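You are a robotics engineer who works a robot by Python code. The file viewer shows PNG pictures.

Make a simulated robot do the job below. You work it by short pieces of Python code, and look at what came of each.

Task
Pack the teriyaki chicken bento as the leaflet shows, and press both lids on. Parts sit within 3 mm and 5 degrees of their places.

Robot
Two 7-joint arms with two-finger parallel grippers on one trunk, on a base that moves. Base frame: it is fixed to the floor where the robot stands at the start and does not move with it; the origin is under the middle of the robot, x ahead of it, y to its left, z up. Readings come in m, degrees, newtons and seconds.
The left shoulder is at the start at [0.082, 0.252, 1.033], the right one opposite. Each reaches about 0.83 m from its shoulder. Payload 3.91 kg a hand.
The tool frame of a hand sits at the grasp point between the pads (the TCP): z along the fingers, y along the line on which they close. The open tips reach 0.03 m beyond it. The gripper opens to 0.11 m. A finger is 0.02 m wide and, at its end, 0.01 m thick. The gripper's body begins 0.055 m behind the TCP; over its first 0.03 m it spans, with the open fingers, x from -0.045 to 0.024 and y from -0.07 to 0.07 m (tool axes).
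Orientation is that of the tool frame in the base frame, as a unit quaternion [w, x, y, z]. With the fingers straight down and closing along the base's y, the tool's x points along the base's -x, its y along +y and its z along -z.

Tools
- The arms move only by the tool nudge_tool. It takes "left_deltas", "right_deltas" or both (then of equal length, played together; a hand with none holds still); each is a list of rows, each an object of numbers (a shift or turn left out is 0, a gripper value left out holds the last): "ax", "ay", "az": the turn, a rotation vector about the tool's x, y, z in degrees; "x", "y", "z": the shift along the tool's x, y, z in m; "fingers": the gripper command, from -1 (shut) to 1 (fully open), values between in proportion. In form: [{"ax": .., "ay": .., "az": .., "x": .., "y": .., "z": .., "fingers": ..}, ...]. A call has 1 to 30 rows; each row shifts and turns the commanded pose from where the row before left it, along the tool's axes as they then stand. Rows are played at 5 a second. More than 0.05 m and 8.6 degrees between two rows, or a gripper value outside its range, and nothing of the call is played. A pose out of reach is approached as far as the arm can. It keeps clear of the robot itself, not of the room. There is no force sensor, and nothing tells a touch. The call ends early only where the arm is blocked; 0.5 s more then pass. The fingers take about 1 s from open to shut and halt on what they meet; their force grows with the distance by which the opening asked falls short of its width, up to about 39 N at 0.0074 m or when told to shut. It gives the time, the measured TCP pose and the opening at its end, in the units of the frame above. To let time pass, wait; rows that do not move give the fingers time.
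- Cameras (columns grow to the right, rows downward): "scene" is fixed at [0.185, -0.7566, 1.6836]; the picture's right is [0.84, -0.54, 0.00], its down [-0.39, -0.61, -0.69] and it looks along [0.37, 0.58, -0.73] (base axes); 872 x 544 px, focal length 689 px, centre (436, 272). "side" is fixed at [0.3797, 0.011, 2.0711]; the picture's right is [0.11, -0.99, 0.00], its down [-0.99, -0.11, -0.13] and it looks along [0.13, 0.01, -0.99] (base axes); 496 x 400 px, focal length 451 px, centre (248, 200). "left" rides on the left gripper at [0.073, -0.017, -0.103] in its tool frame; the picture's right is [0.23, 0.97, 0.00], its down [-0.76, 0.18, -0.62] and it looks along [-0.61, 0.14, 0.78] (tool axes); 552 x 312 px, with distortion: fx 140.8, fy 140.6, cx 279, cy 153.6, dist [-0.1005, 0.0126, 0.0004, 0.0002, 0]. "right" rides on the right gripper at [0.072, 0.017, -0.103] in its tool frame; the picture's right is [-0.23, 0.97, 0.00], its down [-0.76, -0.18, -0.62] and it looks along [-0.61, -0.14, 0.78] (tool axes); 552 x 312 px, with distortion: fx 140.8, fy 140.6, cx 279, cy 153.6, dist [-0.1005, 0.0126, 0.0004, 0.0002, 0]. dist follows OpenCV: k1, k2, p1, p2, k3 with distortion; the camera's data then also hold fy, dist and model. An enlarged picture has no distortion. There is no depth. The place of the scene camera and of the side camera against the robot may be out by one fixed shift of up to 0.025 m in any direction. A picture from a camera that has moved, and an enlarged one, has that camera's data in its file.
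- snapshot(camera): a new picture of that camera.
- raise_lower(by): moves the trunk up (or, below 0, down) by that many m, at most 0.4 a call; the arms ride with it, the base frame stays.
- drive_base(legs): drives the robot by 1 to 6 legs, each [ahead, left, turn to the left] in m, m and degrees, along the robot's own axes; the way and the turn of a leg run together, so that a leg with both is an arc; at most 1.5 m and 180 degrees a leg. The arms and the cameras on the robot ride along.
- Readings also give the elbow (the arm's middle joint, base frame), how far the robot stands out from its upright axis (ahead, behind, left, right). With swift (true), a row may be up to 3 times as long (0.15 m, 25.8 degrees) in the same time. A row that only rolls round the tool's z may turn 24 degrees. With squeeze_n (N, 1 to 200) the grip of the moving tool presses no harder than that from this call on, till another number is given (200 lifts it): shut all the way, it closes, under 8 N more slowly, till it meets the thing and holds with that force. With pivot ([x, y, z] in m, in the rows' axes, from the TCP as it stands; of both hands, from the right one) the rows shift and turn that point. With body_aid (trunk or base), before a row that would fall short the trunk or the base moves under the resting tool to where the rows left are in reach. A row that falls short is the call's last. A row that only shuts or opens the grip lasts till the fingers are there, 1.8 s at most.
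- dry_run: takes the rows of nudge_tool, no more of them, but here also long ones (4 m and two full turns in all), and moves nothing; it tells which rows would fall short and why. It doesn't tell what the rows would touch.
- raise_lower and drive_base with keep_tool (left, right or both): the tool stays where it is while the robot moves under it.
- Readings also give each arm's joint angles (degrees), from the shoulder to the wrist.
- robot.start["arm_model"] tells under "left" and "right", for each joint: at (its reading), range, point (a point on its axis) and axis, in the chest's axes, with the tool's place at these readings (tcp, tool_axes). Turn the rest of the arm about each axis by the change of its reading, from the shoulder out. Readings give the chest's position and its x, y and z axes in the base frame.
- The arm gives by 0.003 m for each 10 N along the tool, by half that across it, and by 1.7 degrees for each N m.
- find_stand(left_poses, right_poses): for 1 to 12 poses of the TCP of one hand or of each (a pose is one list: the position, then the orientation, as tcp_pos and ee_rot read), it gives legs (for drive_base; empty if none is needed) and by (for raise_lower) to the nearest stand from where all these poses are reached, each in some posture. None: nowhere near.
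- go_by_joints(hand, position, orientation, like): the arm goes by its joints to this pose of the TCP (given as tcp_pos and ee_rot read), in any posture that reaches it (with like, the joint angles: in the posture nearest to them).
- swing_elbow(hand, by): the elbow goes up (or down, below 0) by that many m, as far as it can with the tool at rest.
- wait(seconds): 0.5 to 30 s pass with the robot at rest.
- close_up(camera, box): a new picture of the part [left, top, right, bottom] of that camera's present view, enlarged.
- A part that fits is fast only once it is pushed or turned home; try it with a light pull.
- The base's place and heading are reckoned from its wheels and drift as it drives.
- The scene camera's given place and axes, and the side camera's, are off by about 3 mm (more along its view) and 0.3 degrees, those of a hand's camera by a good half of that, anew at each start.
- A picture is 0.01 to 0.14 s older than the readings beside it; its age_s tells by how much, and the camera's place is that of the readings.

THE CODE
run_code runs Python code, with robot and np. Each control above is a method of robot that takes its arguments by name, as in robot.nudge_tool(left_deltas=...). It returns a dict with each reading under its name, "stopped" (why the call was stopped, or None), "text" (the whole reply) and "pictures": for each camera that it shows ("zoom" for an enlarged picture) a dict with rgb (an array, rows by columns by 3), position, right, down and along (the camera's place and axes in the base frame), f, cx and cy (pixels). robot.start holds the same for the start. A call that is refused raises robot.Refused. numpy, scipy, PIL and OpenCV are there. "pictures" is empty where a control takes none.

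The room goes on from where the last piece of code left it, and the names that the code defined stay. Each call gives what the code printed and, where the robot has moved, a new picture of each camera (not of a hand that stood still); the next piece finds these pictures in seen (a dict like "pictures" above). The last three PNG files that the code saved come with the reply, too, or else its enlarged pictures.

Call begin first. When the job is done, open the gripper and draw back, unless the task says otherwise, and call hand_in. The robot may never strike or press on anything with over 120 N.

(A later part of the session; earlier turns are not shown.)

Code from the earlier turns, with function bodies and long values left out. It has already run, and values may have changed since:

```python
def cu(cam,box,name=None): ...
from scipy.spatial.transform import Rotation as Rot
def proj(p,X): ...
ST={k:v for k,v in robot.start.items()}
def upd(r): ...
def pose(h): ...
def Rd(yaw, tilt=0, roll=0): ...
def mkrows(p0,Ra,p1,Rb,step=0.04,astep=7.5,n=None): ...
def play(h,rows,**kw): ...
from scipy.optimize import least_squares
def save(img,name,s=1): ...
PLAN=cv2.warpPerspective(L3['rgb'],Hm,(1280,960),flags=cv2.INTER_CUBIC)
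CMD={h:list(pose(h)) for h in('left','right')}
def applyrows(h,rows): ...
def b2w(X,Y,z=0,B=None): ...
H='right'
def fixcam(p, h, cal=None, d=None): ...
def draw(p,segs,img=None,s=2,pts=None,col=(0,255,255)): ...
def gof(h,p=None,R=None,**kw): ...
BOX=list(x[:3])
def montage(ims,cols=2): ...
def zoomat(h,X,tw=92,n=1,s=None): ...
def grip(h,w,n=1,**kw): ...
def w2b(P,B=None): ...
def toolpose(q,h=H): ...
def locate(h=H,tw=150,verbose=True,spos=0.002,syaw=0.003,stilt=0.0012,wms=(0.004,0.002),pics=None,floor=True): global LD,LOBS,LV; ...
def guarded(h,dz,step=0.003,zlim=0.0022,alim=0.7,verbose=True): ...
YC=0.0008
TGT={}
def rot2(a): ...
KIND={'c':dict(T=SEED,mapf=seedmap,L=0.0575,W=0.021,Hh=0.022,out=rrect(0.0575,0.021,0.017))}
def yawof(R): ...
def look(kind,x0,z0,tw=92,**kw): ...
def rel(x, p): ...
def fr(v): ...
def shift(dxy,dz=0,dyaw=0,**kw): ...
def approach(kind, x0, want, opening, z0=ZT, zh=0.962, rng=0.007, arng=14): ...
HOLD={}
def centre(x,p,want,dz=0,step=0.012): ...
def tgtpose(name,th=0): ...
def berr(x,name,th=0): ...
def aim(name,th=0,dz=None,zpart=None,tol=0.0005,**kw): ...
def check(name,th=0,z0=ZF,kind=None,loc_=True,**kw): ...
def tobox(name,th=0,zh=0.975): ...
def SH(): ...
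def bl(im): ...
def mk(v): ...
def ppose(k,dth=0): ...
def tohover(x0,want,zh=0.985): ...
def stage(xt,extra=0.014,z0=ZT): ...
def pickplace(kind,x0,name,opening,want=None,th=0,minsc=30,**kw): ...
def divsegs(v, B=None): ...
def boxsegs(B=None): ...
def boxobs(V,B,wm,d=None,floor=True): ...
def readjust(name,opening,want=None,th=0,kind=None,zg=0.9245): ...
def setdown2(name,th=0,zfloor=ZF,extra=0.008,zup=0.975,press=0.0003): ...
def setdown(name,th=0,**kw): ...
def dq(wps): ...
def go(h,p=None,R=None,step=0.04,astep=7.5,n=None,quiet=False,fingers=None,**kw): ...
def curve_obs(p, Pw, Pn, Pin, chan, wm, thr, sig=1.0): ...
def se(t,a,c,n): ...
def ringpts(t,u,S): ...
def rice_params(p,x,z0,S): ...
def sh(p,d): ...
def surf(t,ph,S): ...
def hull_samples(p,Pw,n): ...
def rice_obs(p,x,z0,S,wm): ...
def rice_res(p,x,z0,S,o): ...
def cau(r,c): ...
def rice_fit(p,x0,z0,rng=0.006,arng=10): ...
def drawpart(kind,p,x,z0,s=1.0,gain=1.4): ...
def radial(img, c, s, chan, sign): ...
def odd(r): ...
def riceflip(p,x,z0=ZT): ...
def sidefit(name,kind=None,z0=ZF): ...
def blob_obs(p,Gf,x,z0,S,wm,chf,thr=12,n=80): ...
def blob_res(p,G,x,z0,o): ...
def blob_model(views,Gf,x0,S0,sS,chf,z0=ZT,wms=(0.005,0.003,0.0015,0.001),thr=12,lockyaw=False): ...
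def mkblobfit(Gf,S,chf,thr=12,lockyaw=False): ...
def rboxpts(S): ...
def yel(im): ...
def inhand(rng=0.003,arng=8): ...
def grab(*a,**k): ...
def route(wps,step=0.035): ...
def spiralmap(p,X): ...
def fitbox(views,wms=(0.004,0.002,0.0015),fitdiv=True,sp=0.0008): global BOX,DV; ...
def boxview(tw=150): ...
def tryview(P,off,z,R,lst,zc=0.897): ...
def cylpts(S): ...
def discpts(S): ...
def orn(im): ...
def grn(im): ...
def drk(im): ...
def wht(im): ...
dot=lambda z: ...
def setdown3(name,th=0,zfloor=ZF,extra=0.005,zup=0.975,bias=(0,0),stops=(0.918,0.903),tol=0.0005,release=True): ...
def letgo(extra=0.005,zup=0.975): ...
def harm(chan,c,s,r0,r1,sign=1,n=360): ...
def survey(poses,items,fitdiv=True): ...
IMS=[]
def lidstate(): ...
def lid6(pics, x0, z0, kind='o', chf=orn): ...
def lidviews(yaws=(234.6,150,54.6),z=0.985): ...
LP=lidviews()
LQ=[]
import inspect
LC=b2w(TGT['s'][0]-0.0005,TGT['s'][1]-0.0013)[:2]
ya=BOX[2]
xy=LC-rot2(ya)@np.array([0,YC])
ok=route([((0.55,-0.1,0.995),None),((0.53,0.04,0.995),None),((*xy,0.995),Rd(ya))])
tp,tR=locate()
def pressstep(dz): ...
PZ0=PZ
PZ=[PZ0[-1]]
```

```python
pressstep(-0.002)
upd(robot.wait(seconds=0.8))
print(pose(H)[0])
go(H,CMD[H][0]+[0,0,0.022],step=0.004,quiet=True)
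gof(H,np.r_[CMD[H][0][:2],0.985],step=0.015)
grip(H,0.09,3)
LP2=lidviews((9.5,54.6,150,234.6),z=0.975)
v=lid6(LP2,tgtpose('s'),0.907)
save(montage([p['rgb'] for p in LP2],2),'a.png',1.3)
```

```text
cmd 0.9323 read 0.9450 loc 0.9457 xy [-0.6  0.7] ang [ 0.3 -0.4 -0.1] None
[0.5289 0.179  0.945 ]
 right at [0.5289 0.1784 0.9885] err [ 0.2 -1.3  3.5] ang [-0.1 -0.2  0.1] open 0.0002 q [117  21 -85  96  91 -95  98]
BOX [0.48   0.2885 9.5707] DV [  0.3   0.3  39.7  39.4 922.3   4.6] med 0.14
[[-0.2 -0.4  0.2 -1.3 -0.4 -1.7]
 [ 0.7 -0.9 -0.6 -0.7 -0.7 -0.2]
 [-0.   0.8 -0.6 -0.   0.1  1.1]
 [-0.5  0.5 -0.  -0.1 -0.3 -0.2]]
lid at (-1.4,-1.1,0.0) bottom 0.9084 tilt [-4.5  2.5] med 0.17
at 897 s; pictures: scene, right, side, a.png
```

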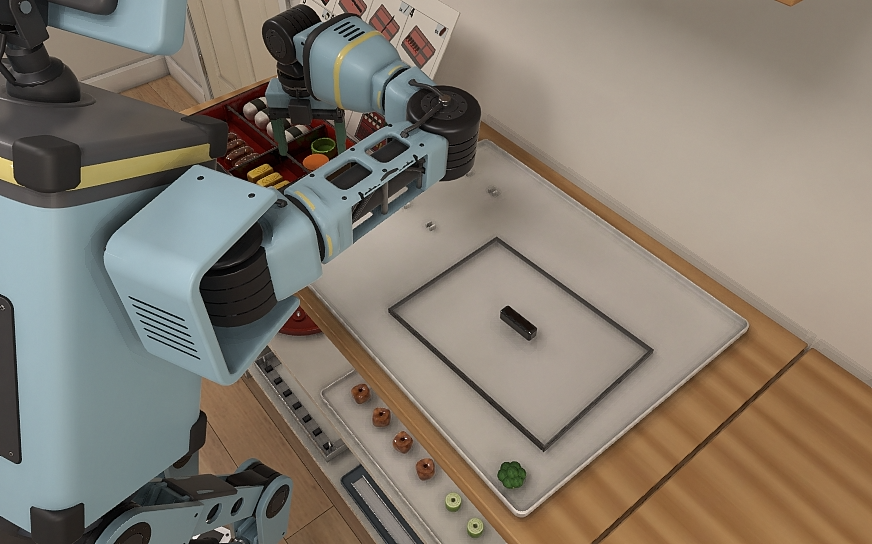

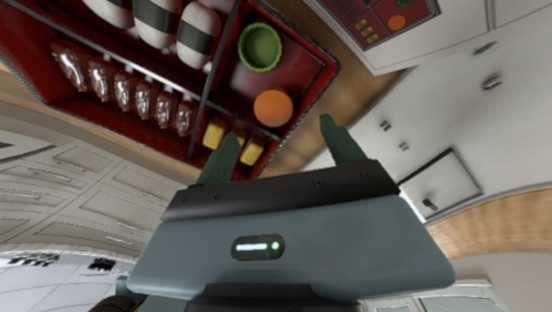

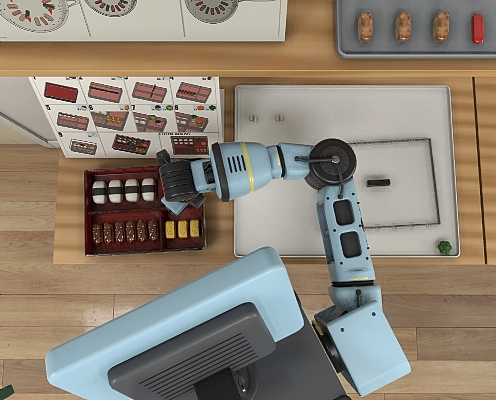

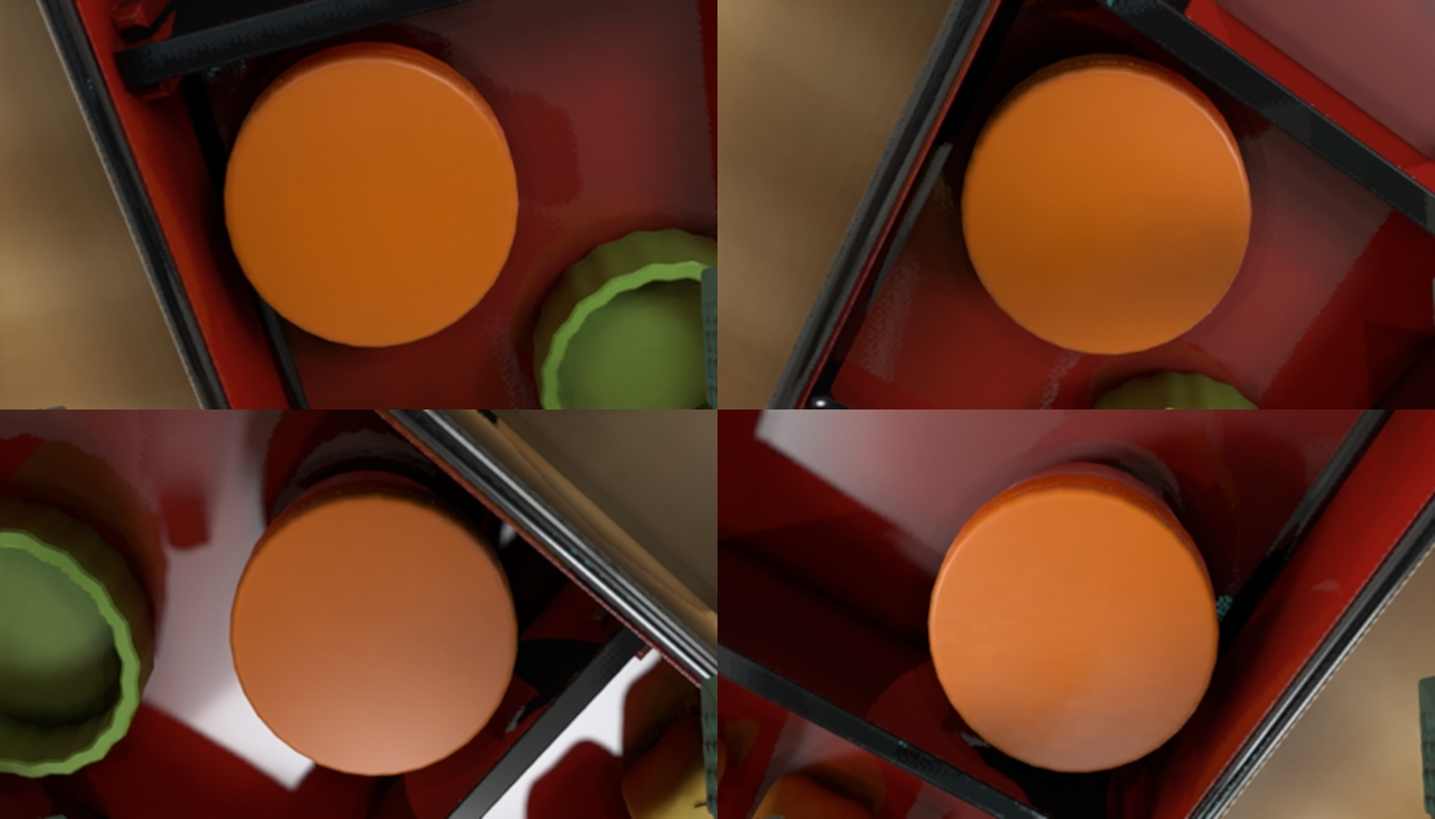

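```python
def topfit(pics,x0,z0,r0=0.0222,tilt=True):
    v=np.r_[x0[:2],z0,0,0,r0];A=np.linspace(0,2*np.pi,90,endpoint=False)
    def W(v,A=A,k=1): return Rot.from_rotvec([v[3],v[4],0]).apply(np.c_[np.cos(A),np.sin(A),0*A]*v[5]*k)+v[:3]
    for wm in(0.003,0.0015,0.001):
        obs=[]
        for p in pics:
            g=p['rgb'].astype(float);ch=(g[...,1]-g[...,2]*0.7)*2
            ok,e,nn,sc=curve_obs(p,W(v),W(v,A+0.01),W(v,k=0.5),ch,wm,12);obs.append((p,ok,e[ok],nn[ok],sc))
        f=lambda v:np.r_[cau(np.concatenate([((proj(p,W(v)[i]).reshape(-1,2)-e)*nn).sum(1)/sc for p,i,e,nn,sc in obs]),0.0003),v[3:5]*(0.002 if tilt else 10)]
        v=least_squares(f,v,x_scale=[1e-3,1e-3,1e-3,.03,.03,1e-3]).x
    print('top at',fr(berr(np.r_[v[:2],BOX[2]],'s')),'z %.4f'%v[2],'tilt',np.round(np.degrees(v[3:5]),1),'r %.1f'%(v[5]*1000),'med',round(np.median(np.abs(f(v)))*1000,2));return v
for P in (LP2,LQ+LP):
    v=topfit(P,tgtpose('s'),0.9162);v=topfit(P,tgtpose('s'),0.9162,tilt=False)
v=topfit(LP2,tgtpose('s'),0.9162,tilt=False)
A=np.linspace(0,2*np.pi,90)
cir=lambda c,r,z:np.c_[c[0]+r*np.cos(A),c[1]+r*np.sin(A),z+0*A]
save(montage([draw(p,[cir(v,0.0228,0.9156),cir(v,0.0228,0.9072),cir(v,0.0196,0.888)],s=1.4) for p in LP2],2),'a.png')
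```

```text
top at (-1.1,-1.5,0.0) z 0.9157 tilt [-1.1 -0.6] r 23.2 med 0.14
top at (-1.0,-1.5,0.0) z 0.9157 tilt [-0. -0.] r 23.2 med 0.14
top at (0.1,-1.4,0.0) z 0.9161 tilt [-0.6 -0.4] r 23.1 med 0.14
top at (0.1,-1.4,0.0) z 0.9161 tilt [-0. -0.] r 23.1 med 0.15
top at (-1.0,-1.5,0.0) z 0.9157 tilt [-0. -0.] r 23.2 med 0.14
at 897 s; pictures: a.png
```

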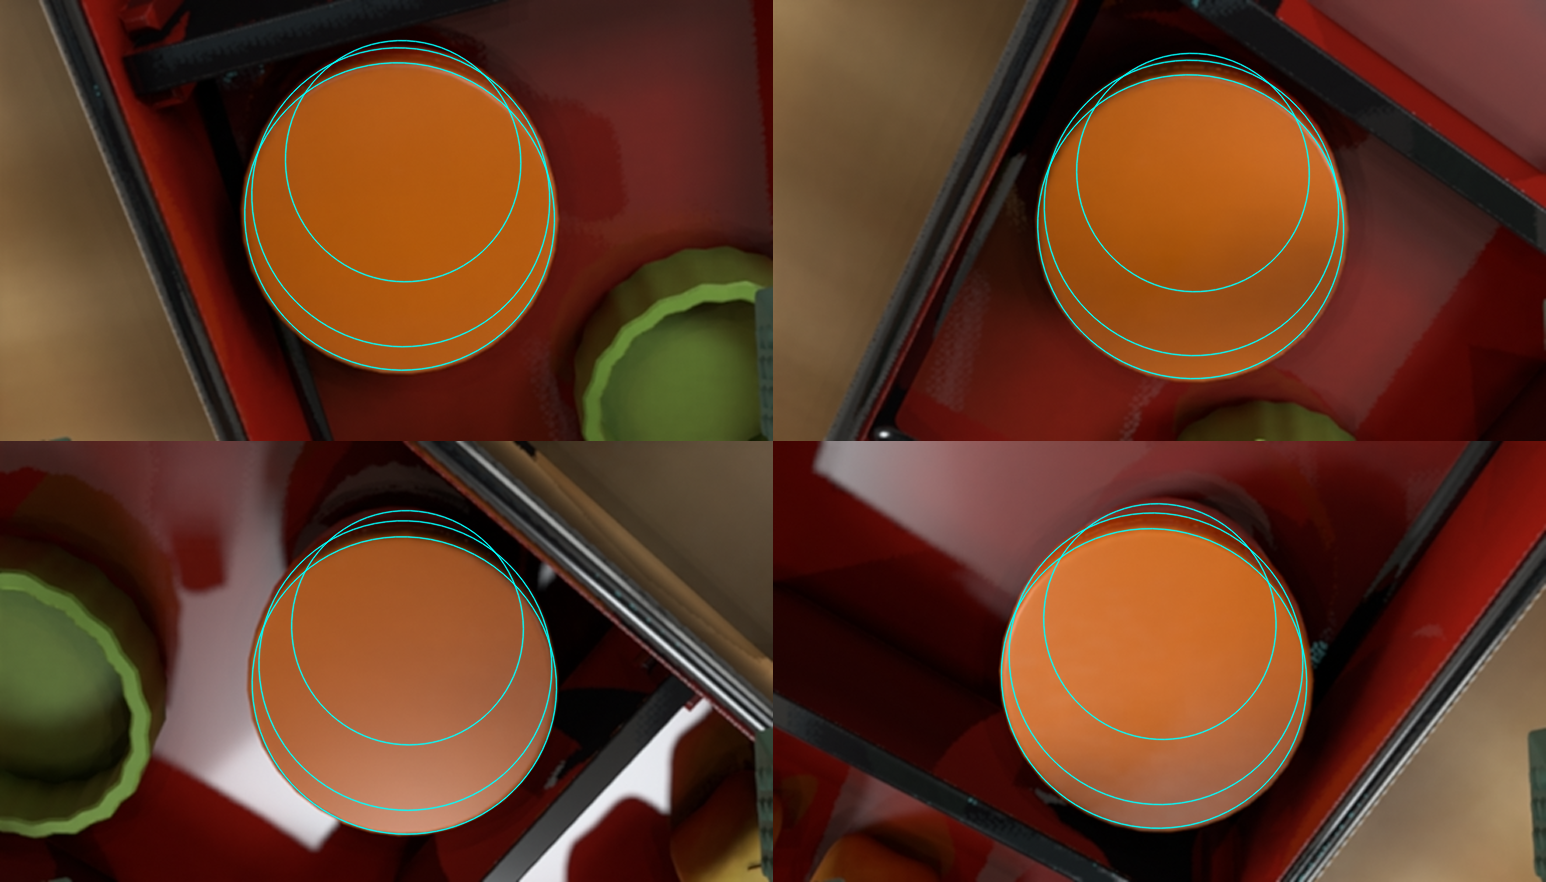

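```python
def Ofit(p,x0,z0,rng=0.004,arng=0):
    x=np.array(x0,float);A=np.linspace(0,2*np.pi,90,endpoint=False)
    W=lambda v,A=A,k=1:np.c_[np.cos(A),np.sin(A),0*A]*0.0231*k+[v[0],v[1],z0+0.0088]
    g=p['rgb'].astype(float);ch=(g[...,1]-g[...,2]*0.7)*2
    for wm in(max(rng,0.003),0.0015,0.001):
        ok,e,nn,sc=curve_obs(p,W(x),W(x,A+0.01),W(x,k=0.5),ch,wm,12)
        f=lambda v:((proj(p,W(v)[ok]).reshape(-1,2)-e[ok])*nn[ok]).sum(1)/sc
        x[:2]=least_squares(lambda v:cau(f(v),max(0.0003,wm/6)),x[:2],x_scale=1e-3).x
    return x,100*(np.abs(f(x))<0.0006).sum()/90
KIND['O']=dict(KIND['o']);KIND['O']['fit']=Ofit
for p in LP2:
    x,sc=Ofit(p,tgtpose('s'),0.907);print(fr(berr(x,'s')),sc)
want=np.array([-0.0075,YC,0]);th=-135
x0=np.r_[v[:2],BOX[2]+th]
IMS.clear()
xc,rc,pc_=approach('O',x0,want,0.0505,z0=0.907,zh=0.965,rng=0.004)
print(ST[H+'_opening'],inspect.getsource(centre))
save(montage(IMS,2),'a.png')
```

```text
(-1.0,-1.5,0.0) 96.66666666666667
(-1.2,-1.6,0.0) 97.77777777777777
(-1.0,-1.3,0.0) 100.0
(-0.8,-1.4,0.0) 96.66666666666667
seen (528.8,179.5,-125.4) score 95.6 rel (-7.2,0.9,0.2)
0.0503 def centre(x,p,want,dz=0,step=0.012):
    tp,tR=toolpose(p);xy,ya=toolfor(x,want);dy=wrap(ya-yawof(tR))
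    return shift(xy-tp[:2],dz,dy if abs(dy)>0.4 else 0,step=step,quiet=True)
at 899 s; pictures: scene, right, side, a.png
```

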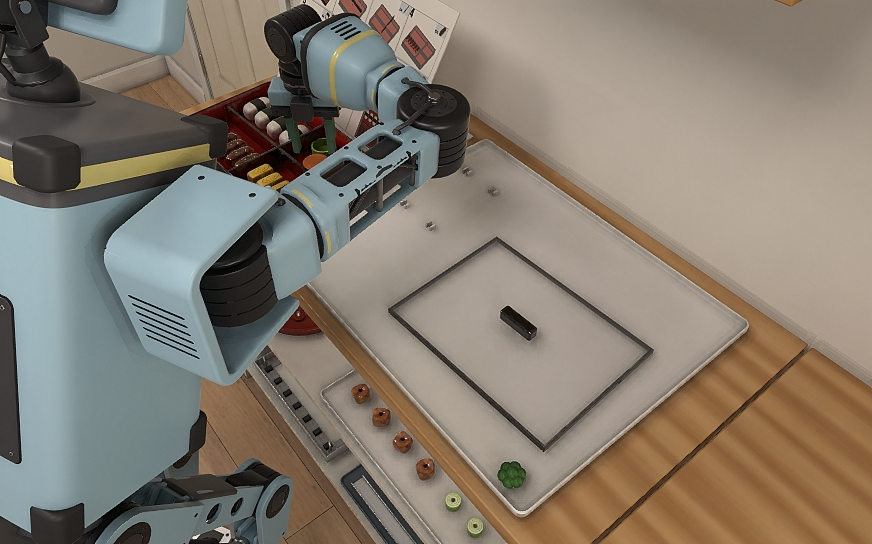

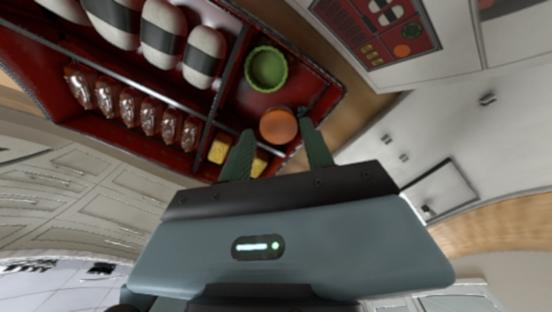

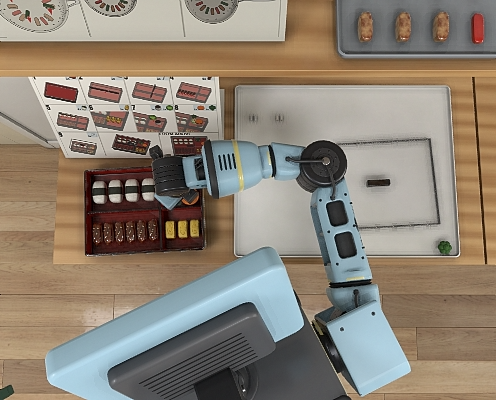

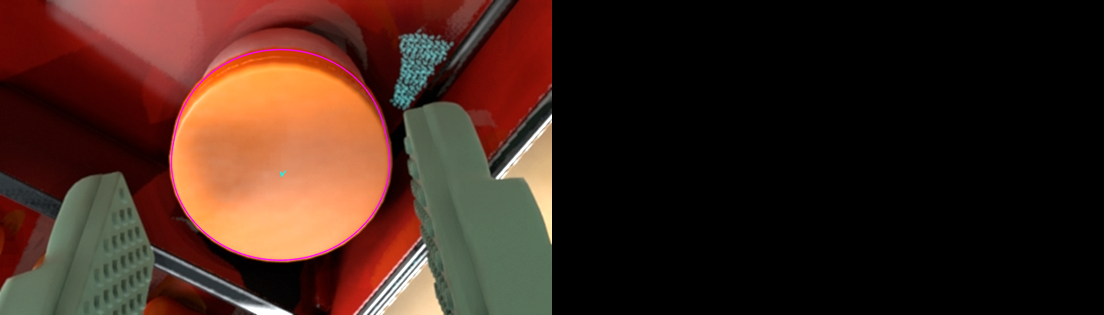

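```python
def margins(op):
    tp,tR=locate(verbose=False);out=[]
    for s in(1,-1):
        C=np.array([w2b(tp+tR.apply([a,YC+s*(op/2+0.010),0.0295])) for a in(-0.01,0.01)])
        out.append(C)
    C=np.vstack(out);print('z %.4f'%tp[2],'to wall %.1f'%((0.1455-C[:,0].max())*1000),'to long divider %.1f'%((C[:,1].min()-0.0026)*1000));return tp
centre(xc,pc_,want,dz=-0.006,step=0.004);margins(0.0503)
xc,sc,pc_=look('O',xc,0.907);print(fr(rel(xc,pc_)),sc)
centre(xc,pc_,want,dz=-0.003,step=0.004);margins(0.0503)
xc,sc,pc_=look('O',xc,0.907);print(fr(rel(xc,pc_)),sc,CMD[H][0])
save(montage(IMS[-2:],2),'a.png',1.3)
```

```text
z 0.9588 to wall 4.4 to long divider 1.4
(-8.4,1.7,0.1) 91.11111111111111
z 0.9558 to wall 3.1 to long divider 1.6
(-8.4,0.5,0.1) 96.66666666666667 [0.5325 0.1843 0.9555]
at 900 s; pictures: scene, right, side, a.png
```

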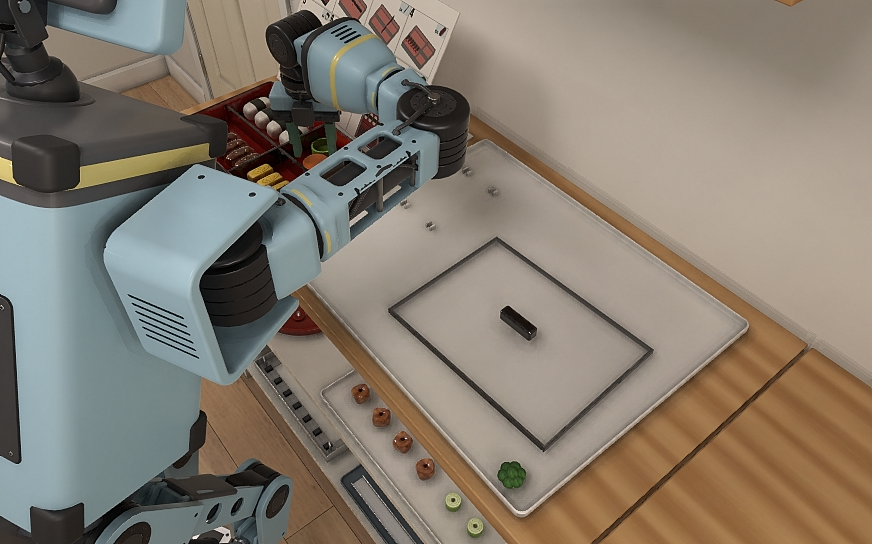

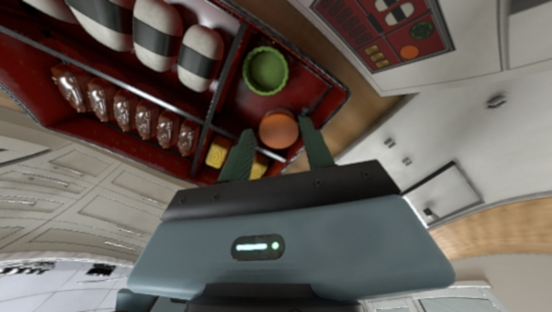

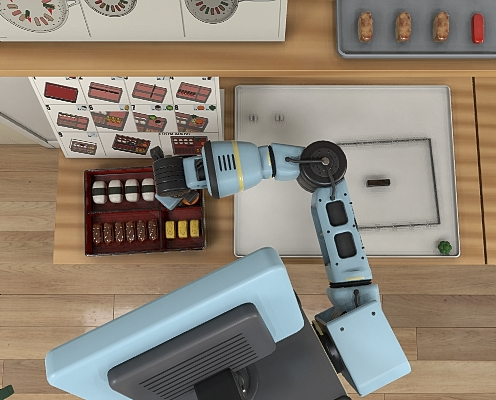

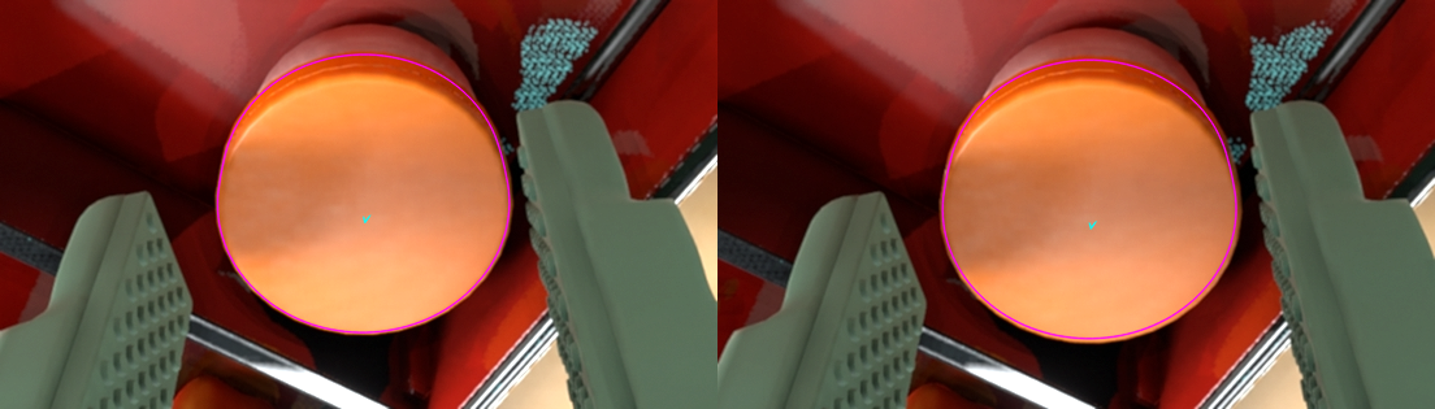

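```python
ok=guarded(H,-0.0195,step=0.003,zlim=0.003)
margins(0.0503);xc,sc,pc_=look('O',xc,0.907);print(fr(rel(xc,pc_)),sc,CMD[H][0])
save(montage(IMS[-1:],1),'a.png',1.6)
```

```text
free 952.7:-1.7/0.1 949.9:-0.9/0.2 947.1:-0.8/0.2 944.3:-1.4/0.0 941.5:+0.7/0.0 938.7:+0.1/0.0 936.0:+1.0/0.0
z 0.9370 to wall 2.1 to long divider 0.9
(-7.6,0.1,0.1) 87.77777777777777 [0.5325 0.1843 0.936 ]
at 904 s; pictures: scene, right, side, a.png
```

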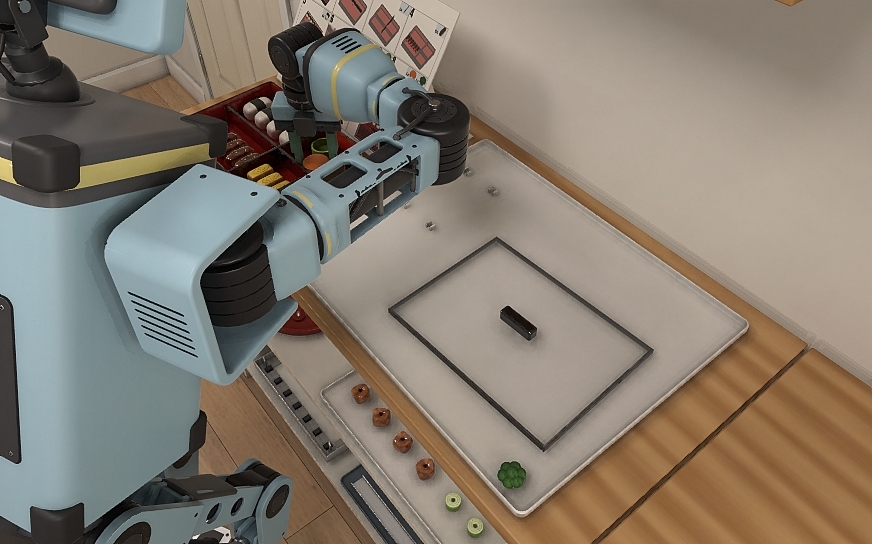

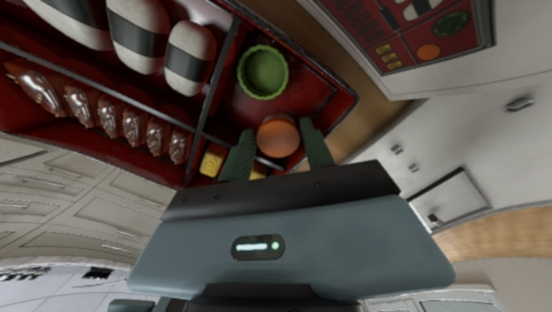

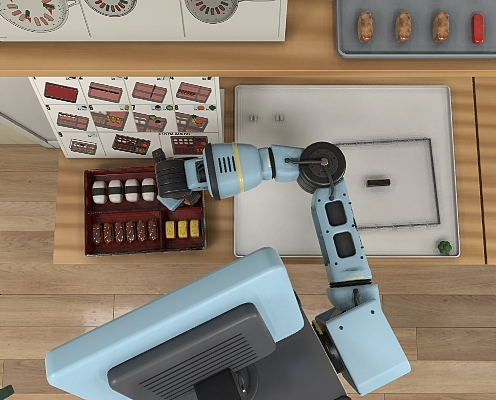

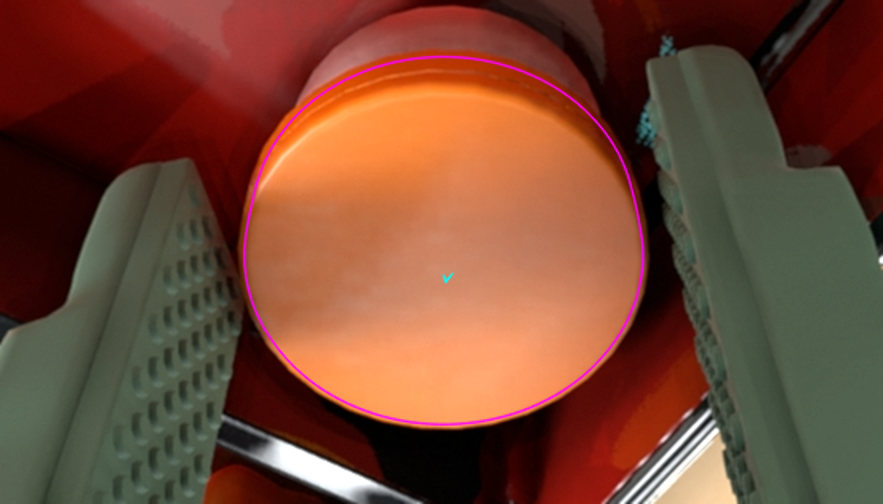

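```python
print(grip(H,0.0470,3,squeeze_n=8))
want=np.array([-0.0060,0.0004,0])
xc,sc,pc_=look('O',xc,0.907);print(fr(rel(xc,pc_)))
centre(xc,pc_,want,dz=-0.002,step=0.003);margins(0.047)
xc,sc,pc_=look('O',xc,0.907);print(fr(rel(xc,pc_)),sc,CMD[H][0])
o=grip(H,0.0,3,squeeze_n=8);print(o)
tp=margins(o)
x2,sc,p2=look('O',xc,0.907);r2=rel(x2,p2);print('shut',fr(r2),sc)
HOLD.update(kind='O',r=r2,dz=toolpose(p2)[0][2]-0.907,open=o,sc=0)
zA=zoomat(H,np.r_[xc[:2],0.905],120,2);sA=cu('scene',[270,125,366,185])
go(H,CMD[H][0]+[0,0,0.008],step=0.002)
zB=zoomat(H,np.r_[xc[:2],0.905+0.008],120,2);sB=cu('scene',[270,125,366,185])
save(montage([zA['rgb'],zB['rgb']],2),'a.png',1.4);save(montage([sA['rgb'],sB['rgb']],2),'b.png',0.9)
```

```text
0.0465
(-7.2,0.2,0.1)
z 0.9355 to wall 2.8 to long divider 0.6
(-6.8,0.3,0.1) 73.33333333333333 [0.5316 0.1834 0.934 ]
0.0458
z 0.9352 to wall 3.1 to long divider 0.9
shut (-6.8,0.4,0.1) 72.22222222222223
 right at [0.5324 0.1833 0.9421] err [ 0.8 -0.1  0.1] ang [-0.  -0.1 -0. ] open 0.0458 q [ 113   20  -87   94   87  -92 -128]
at 908 s; pictures: scene, right, side, a.png, b.png
```

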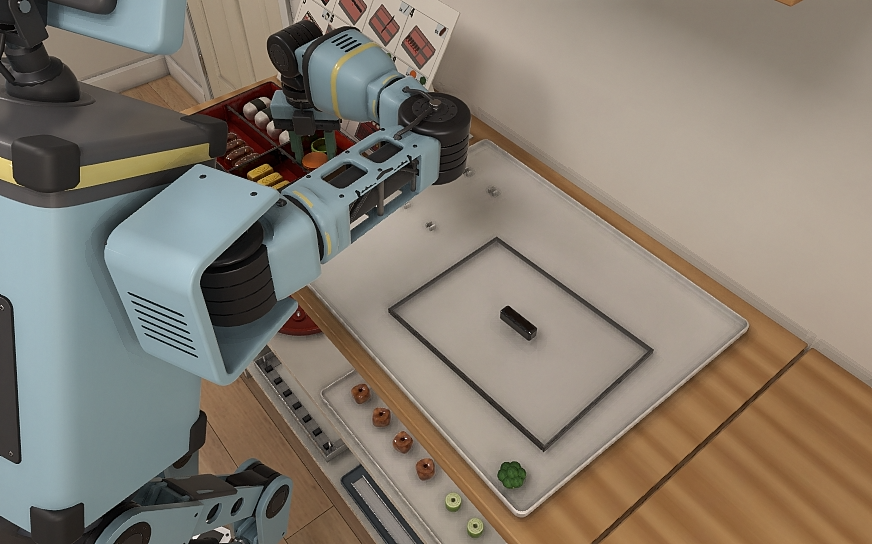

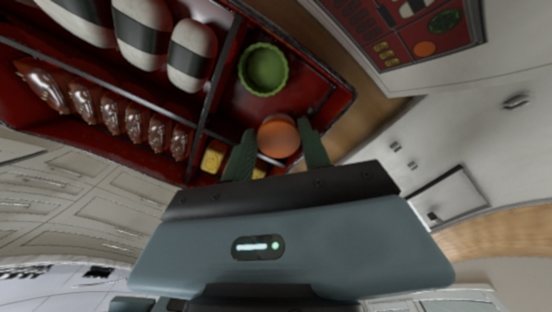

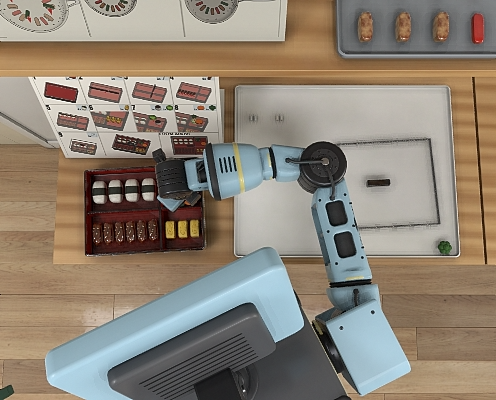

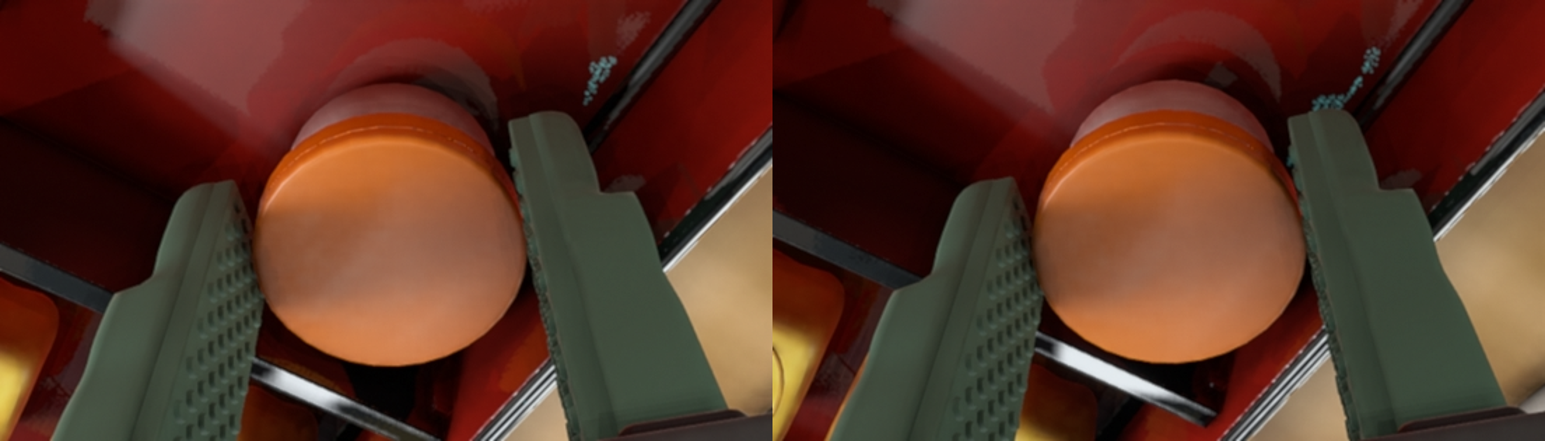

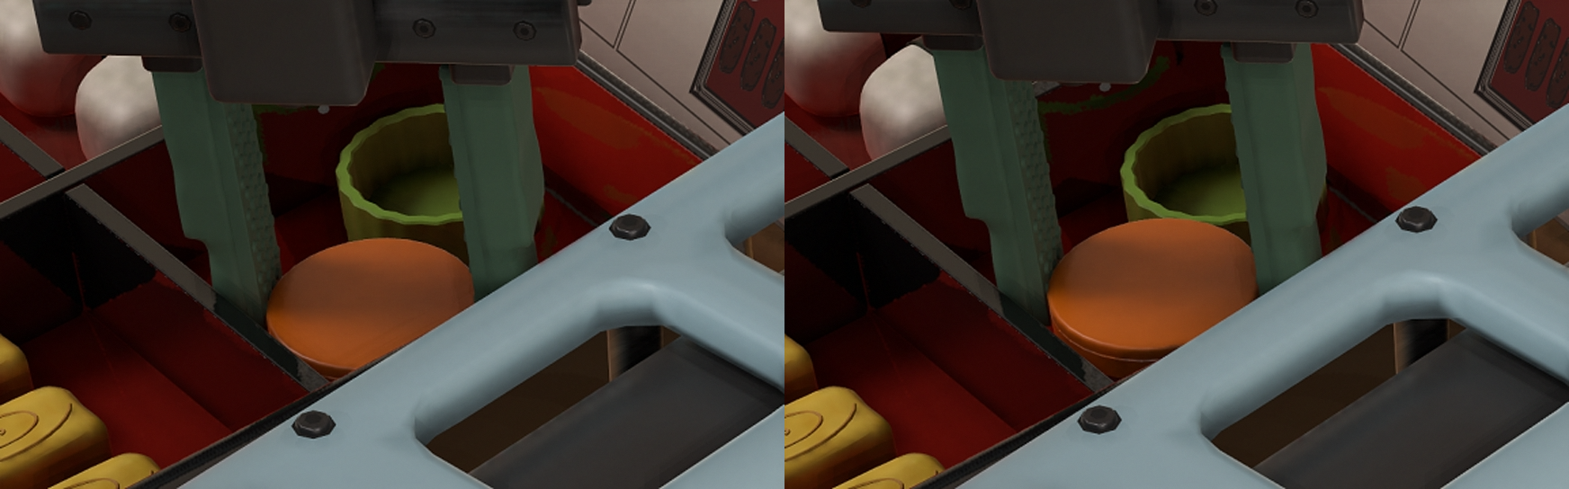

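```python
inhand()
e,d,dy,zb=aim('s',-135)
shift(d*0.8,0.9100-zb,0,step=0.003,quiet=True)
for i in range(5):
    e,d,dy,zb=aim('s',-135)
    if np.abs(e[:2]).max()<0.0004: break
    shift(d*0.7,0,0,quiet=True)
shift(d*0,0.9067-zb,0,step=0.002,quiet=True)
inhand();e,d,dy,zb=aim('s',-135);margins(0.0458);print(CMD[H][0],pose(H)[0])
```

```text
in hand (-6.9,0.4,0.1) score 70.0 open 0.0458 
aim (0.3,-2.7,0.0) bottom 0.9131 d [-1.   0.6 -0.3]
aim (-0.5,-0.1,0.1) bottom 0.9094 d [-1.5  0.8 -0.4]
aim (0.0,-1.0,0.1) bottom 0.9095 d [-0.5 -0.  -0.4]
aim (0.1,0.7,0.1) bottom 0.9092 d [-1.   0.4 -0.1]
aim (-0.5,-0.0,0.1) bottom 0.9092 d [-0.4  0.3 -0.4]
aim (-0.5,-0.1,0.1) bottom 0.9090 d [-0.5  0.3 -0.4]
in hand (-6.8,0.3,0.1) score 72.2 open 0.0458 
aim (0.1,0.7,0.0) bottom 0.9066 d [-0.2 -0.3  0.2]
z 0.9352 to wall 2.8 to long divider 4.3
[0.5341 0.183  0.9365] [0.5349 0.1852 0.9344]
at 912 s; pictures: scene, right, side, 4060_zoom.png, 4061_zoom.png, 4062_zoom.png
```

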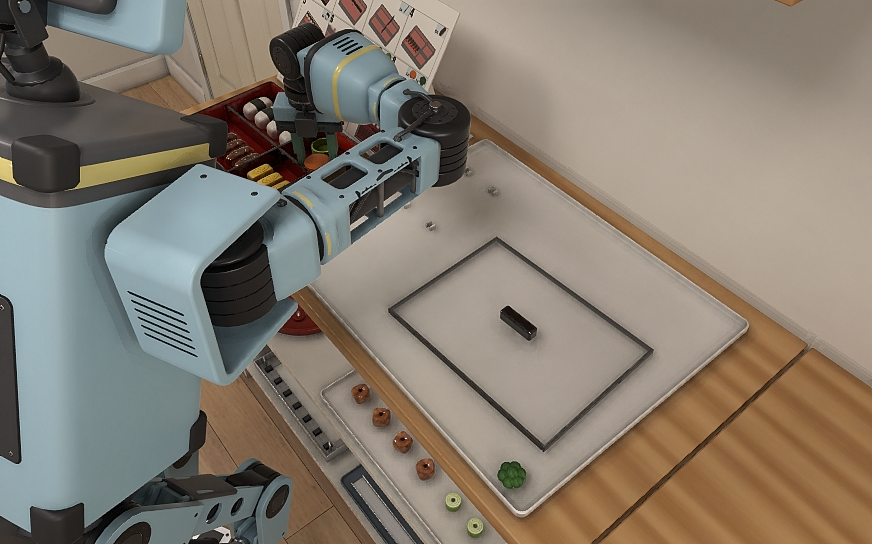

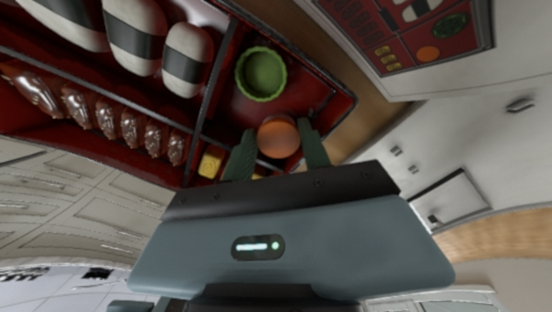

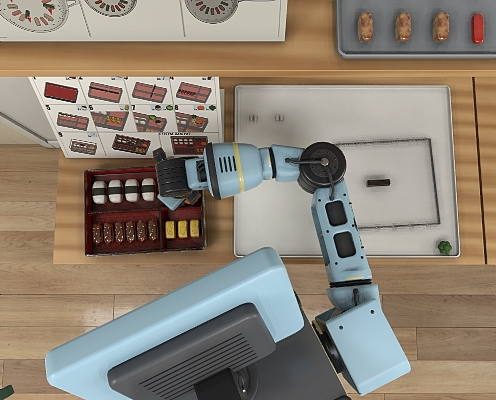

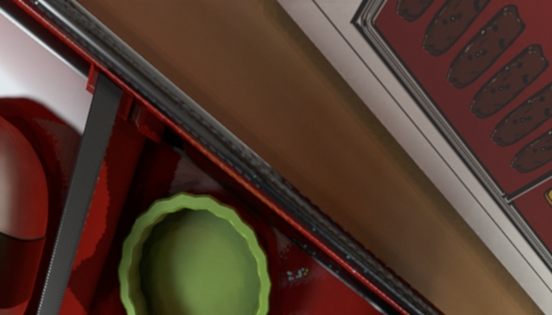

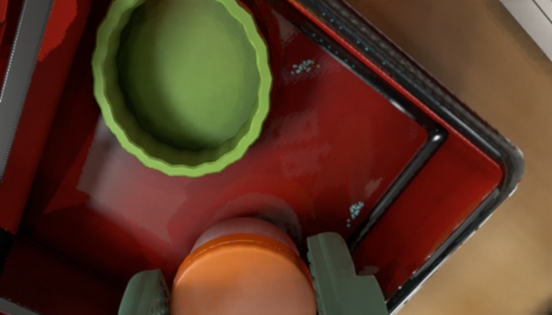

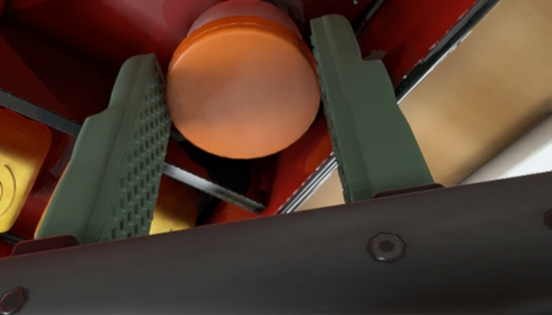

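```python
letgo(0.0046,0.975)
grip(H,0.09,3)
LP3=lidviews((234.6,150,54.6,9.5),z=0.975)
v=topfit(LP3,tgtpose('s'),0.9162)
for p in LP3:
    x,sc=Ofit(p,tgtpose('s'),0.907);print(fr(berr(x,'s')),sc)
save(montage([p['rgb'] for p in LP3],2),'a.png',1.0)
```

```text
BOX [0.4799 0.2881 9.6158] DV [  0.3   0.3  39.7  39.4 922.3   4.6] med 0.16
[[-0.4  0.1  0.1 -0.4 -0.6  0.1]
 [ 0.5  0.9 -0.4  0.1 -0.   0. ]
 [ 0.5 -0.7 -0.3 -0.5 -0.2 -0.7]
 [-0.6 -0.3  0.5 -1.8  0.1 -0.3]]
top at (-0.2,1.0,0.0) z 0.9156 tilt [-1.3 -0.5] r 23.2 med 0.12
(0.1,1.0,0.0) 96.66666666666667
(-0.1,1.2,0.0) 100.0
(-0.3,0.8,0.0) 97.77777777777777
(-0.2,0.9,0.0) 96.66666666666667
at 925 s; pictures: scene, right, side, a.png
```

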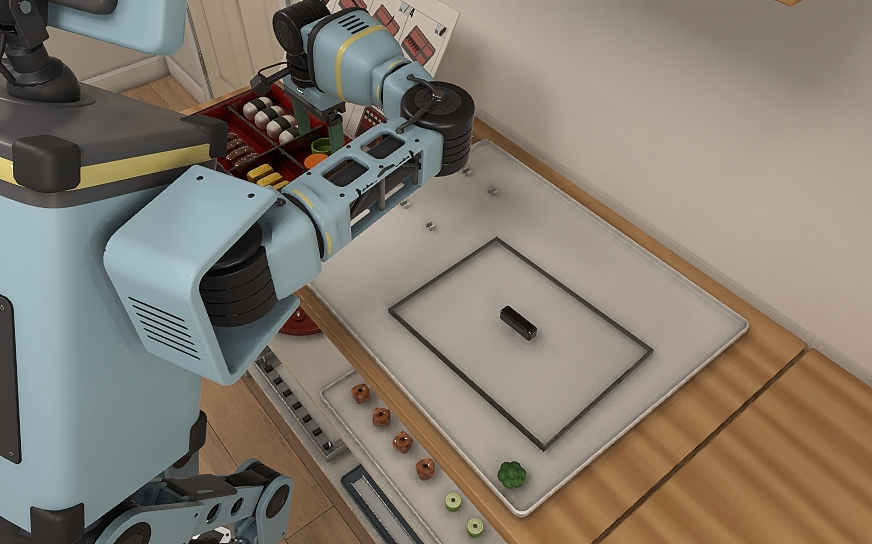

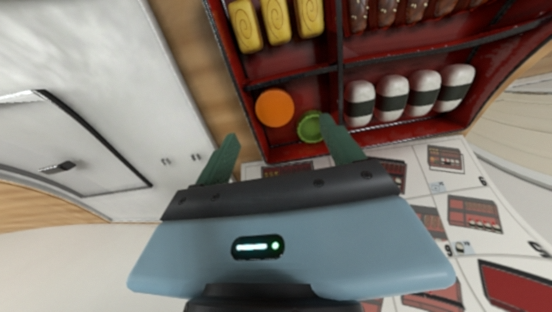

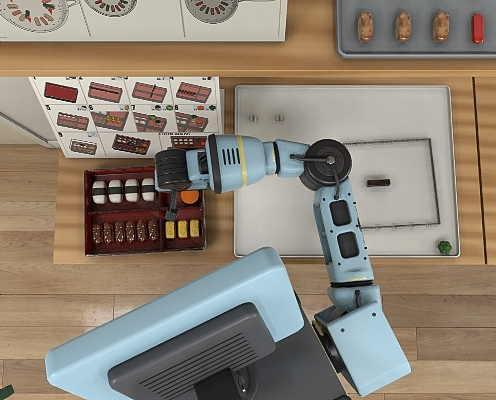

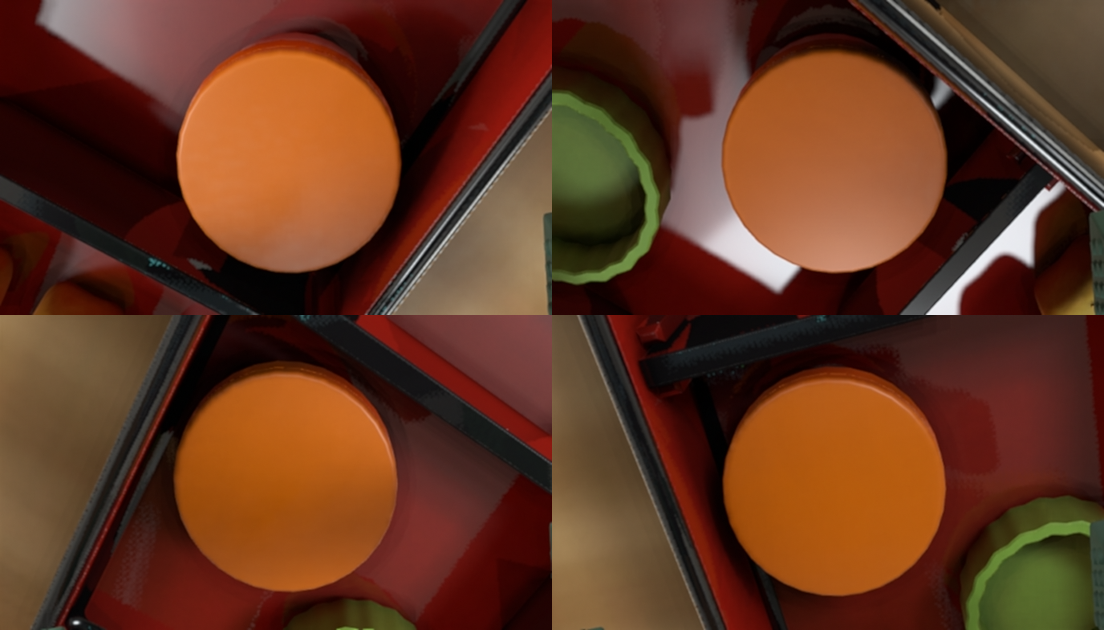

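```python
xB=ppose('B');print(xB, type(PLAN), getattr(PLAN,'shape',None))
BV=[]
ok=route([((0.53,0.16,0.995),None),((0.53,0.04,0.995),None),((0.53,-0.25,0.995),None),((xB[0]+0.01,xB[1],0.995),Rd(0))]);print(ok)
for ya,off,z in[(0,0.01,0.975),(60,0.01,0.975),(120,0.01,0.975),(180,0.01,0.975)]:
    o=Rd(ya).apply([off,0,0])
    if route([(np.r_[xB[:2],z]+o,Rd(ya))]):
        BV.append(zoomat(H,np.r_[xB[:2],0.90],92,3));print(ya,ST[H+'_joint angles'])
save(montage([p['rgb'] for p in BV],2),'a.png',1.4)
z=cu('scene',[480,450,544,500]);save(z['rgb'],'b.png')
```

```text
[ 0.471 -0.482  0.   ] <class 'numpy.ndarray'> (960, 1280, 3)
True
0 [120.9, 146.3, -85.6, 129.4, 91.3, -97.9, 15.1]
60 [121.4, 145.7, -84.9, 127.1, 91.6, -98.6, -46.5]
120 [121.6, 143.8, -85.6, 126.0, 91.2, -98.6, -106.0]
180 [121.5, 142.8, -85.9, 126.7, 91.1, -98.1, -164.4]
at 938 s; pictures: scene, right, side, a.png, b.png
```

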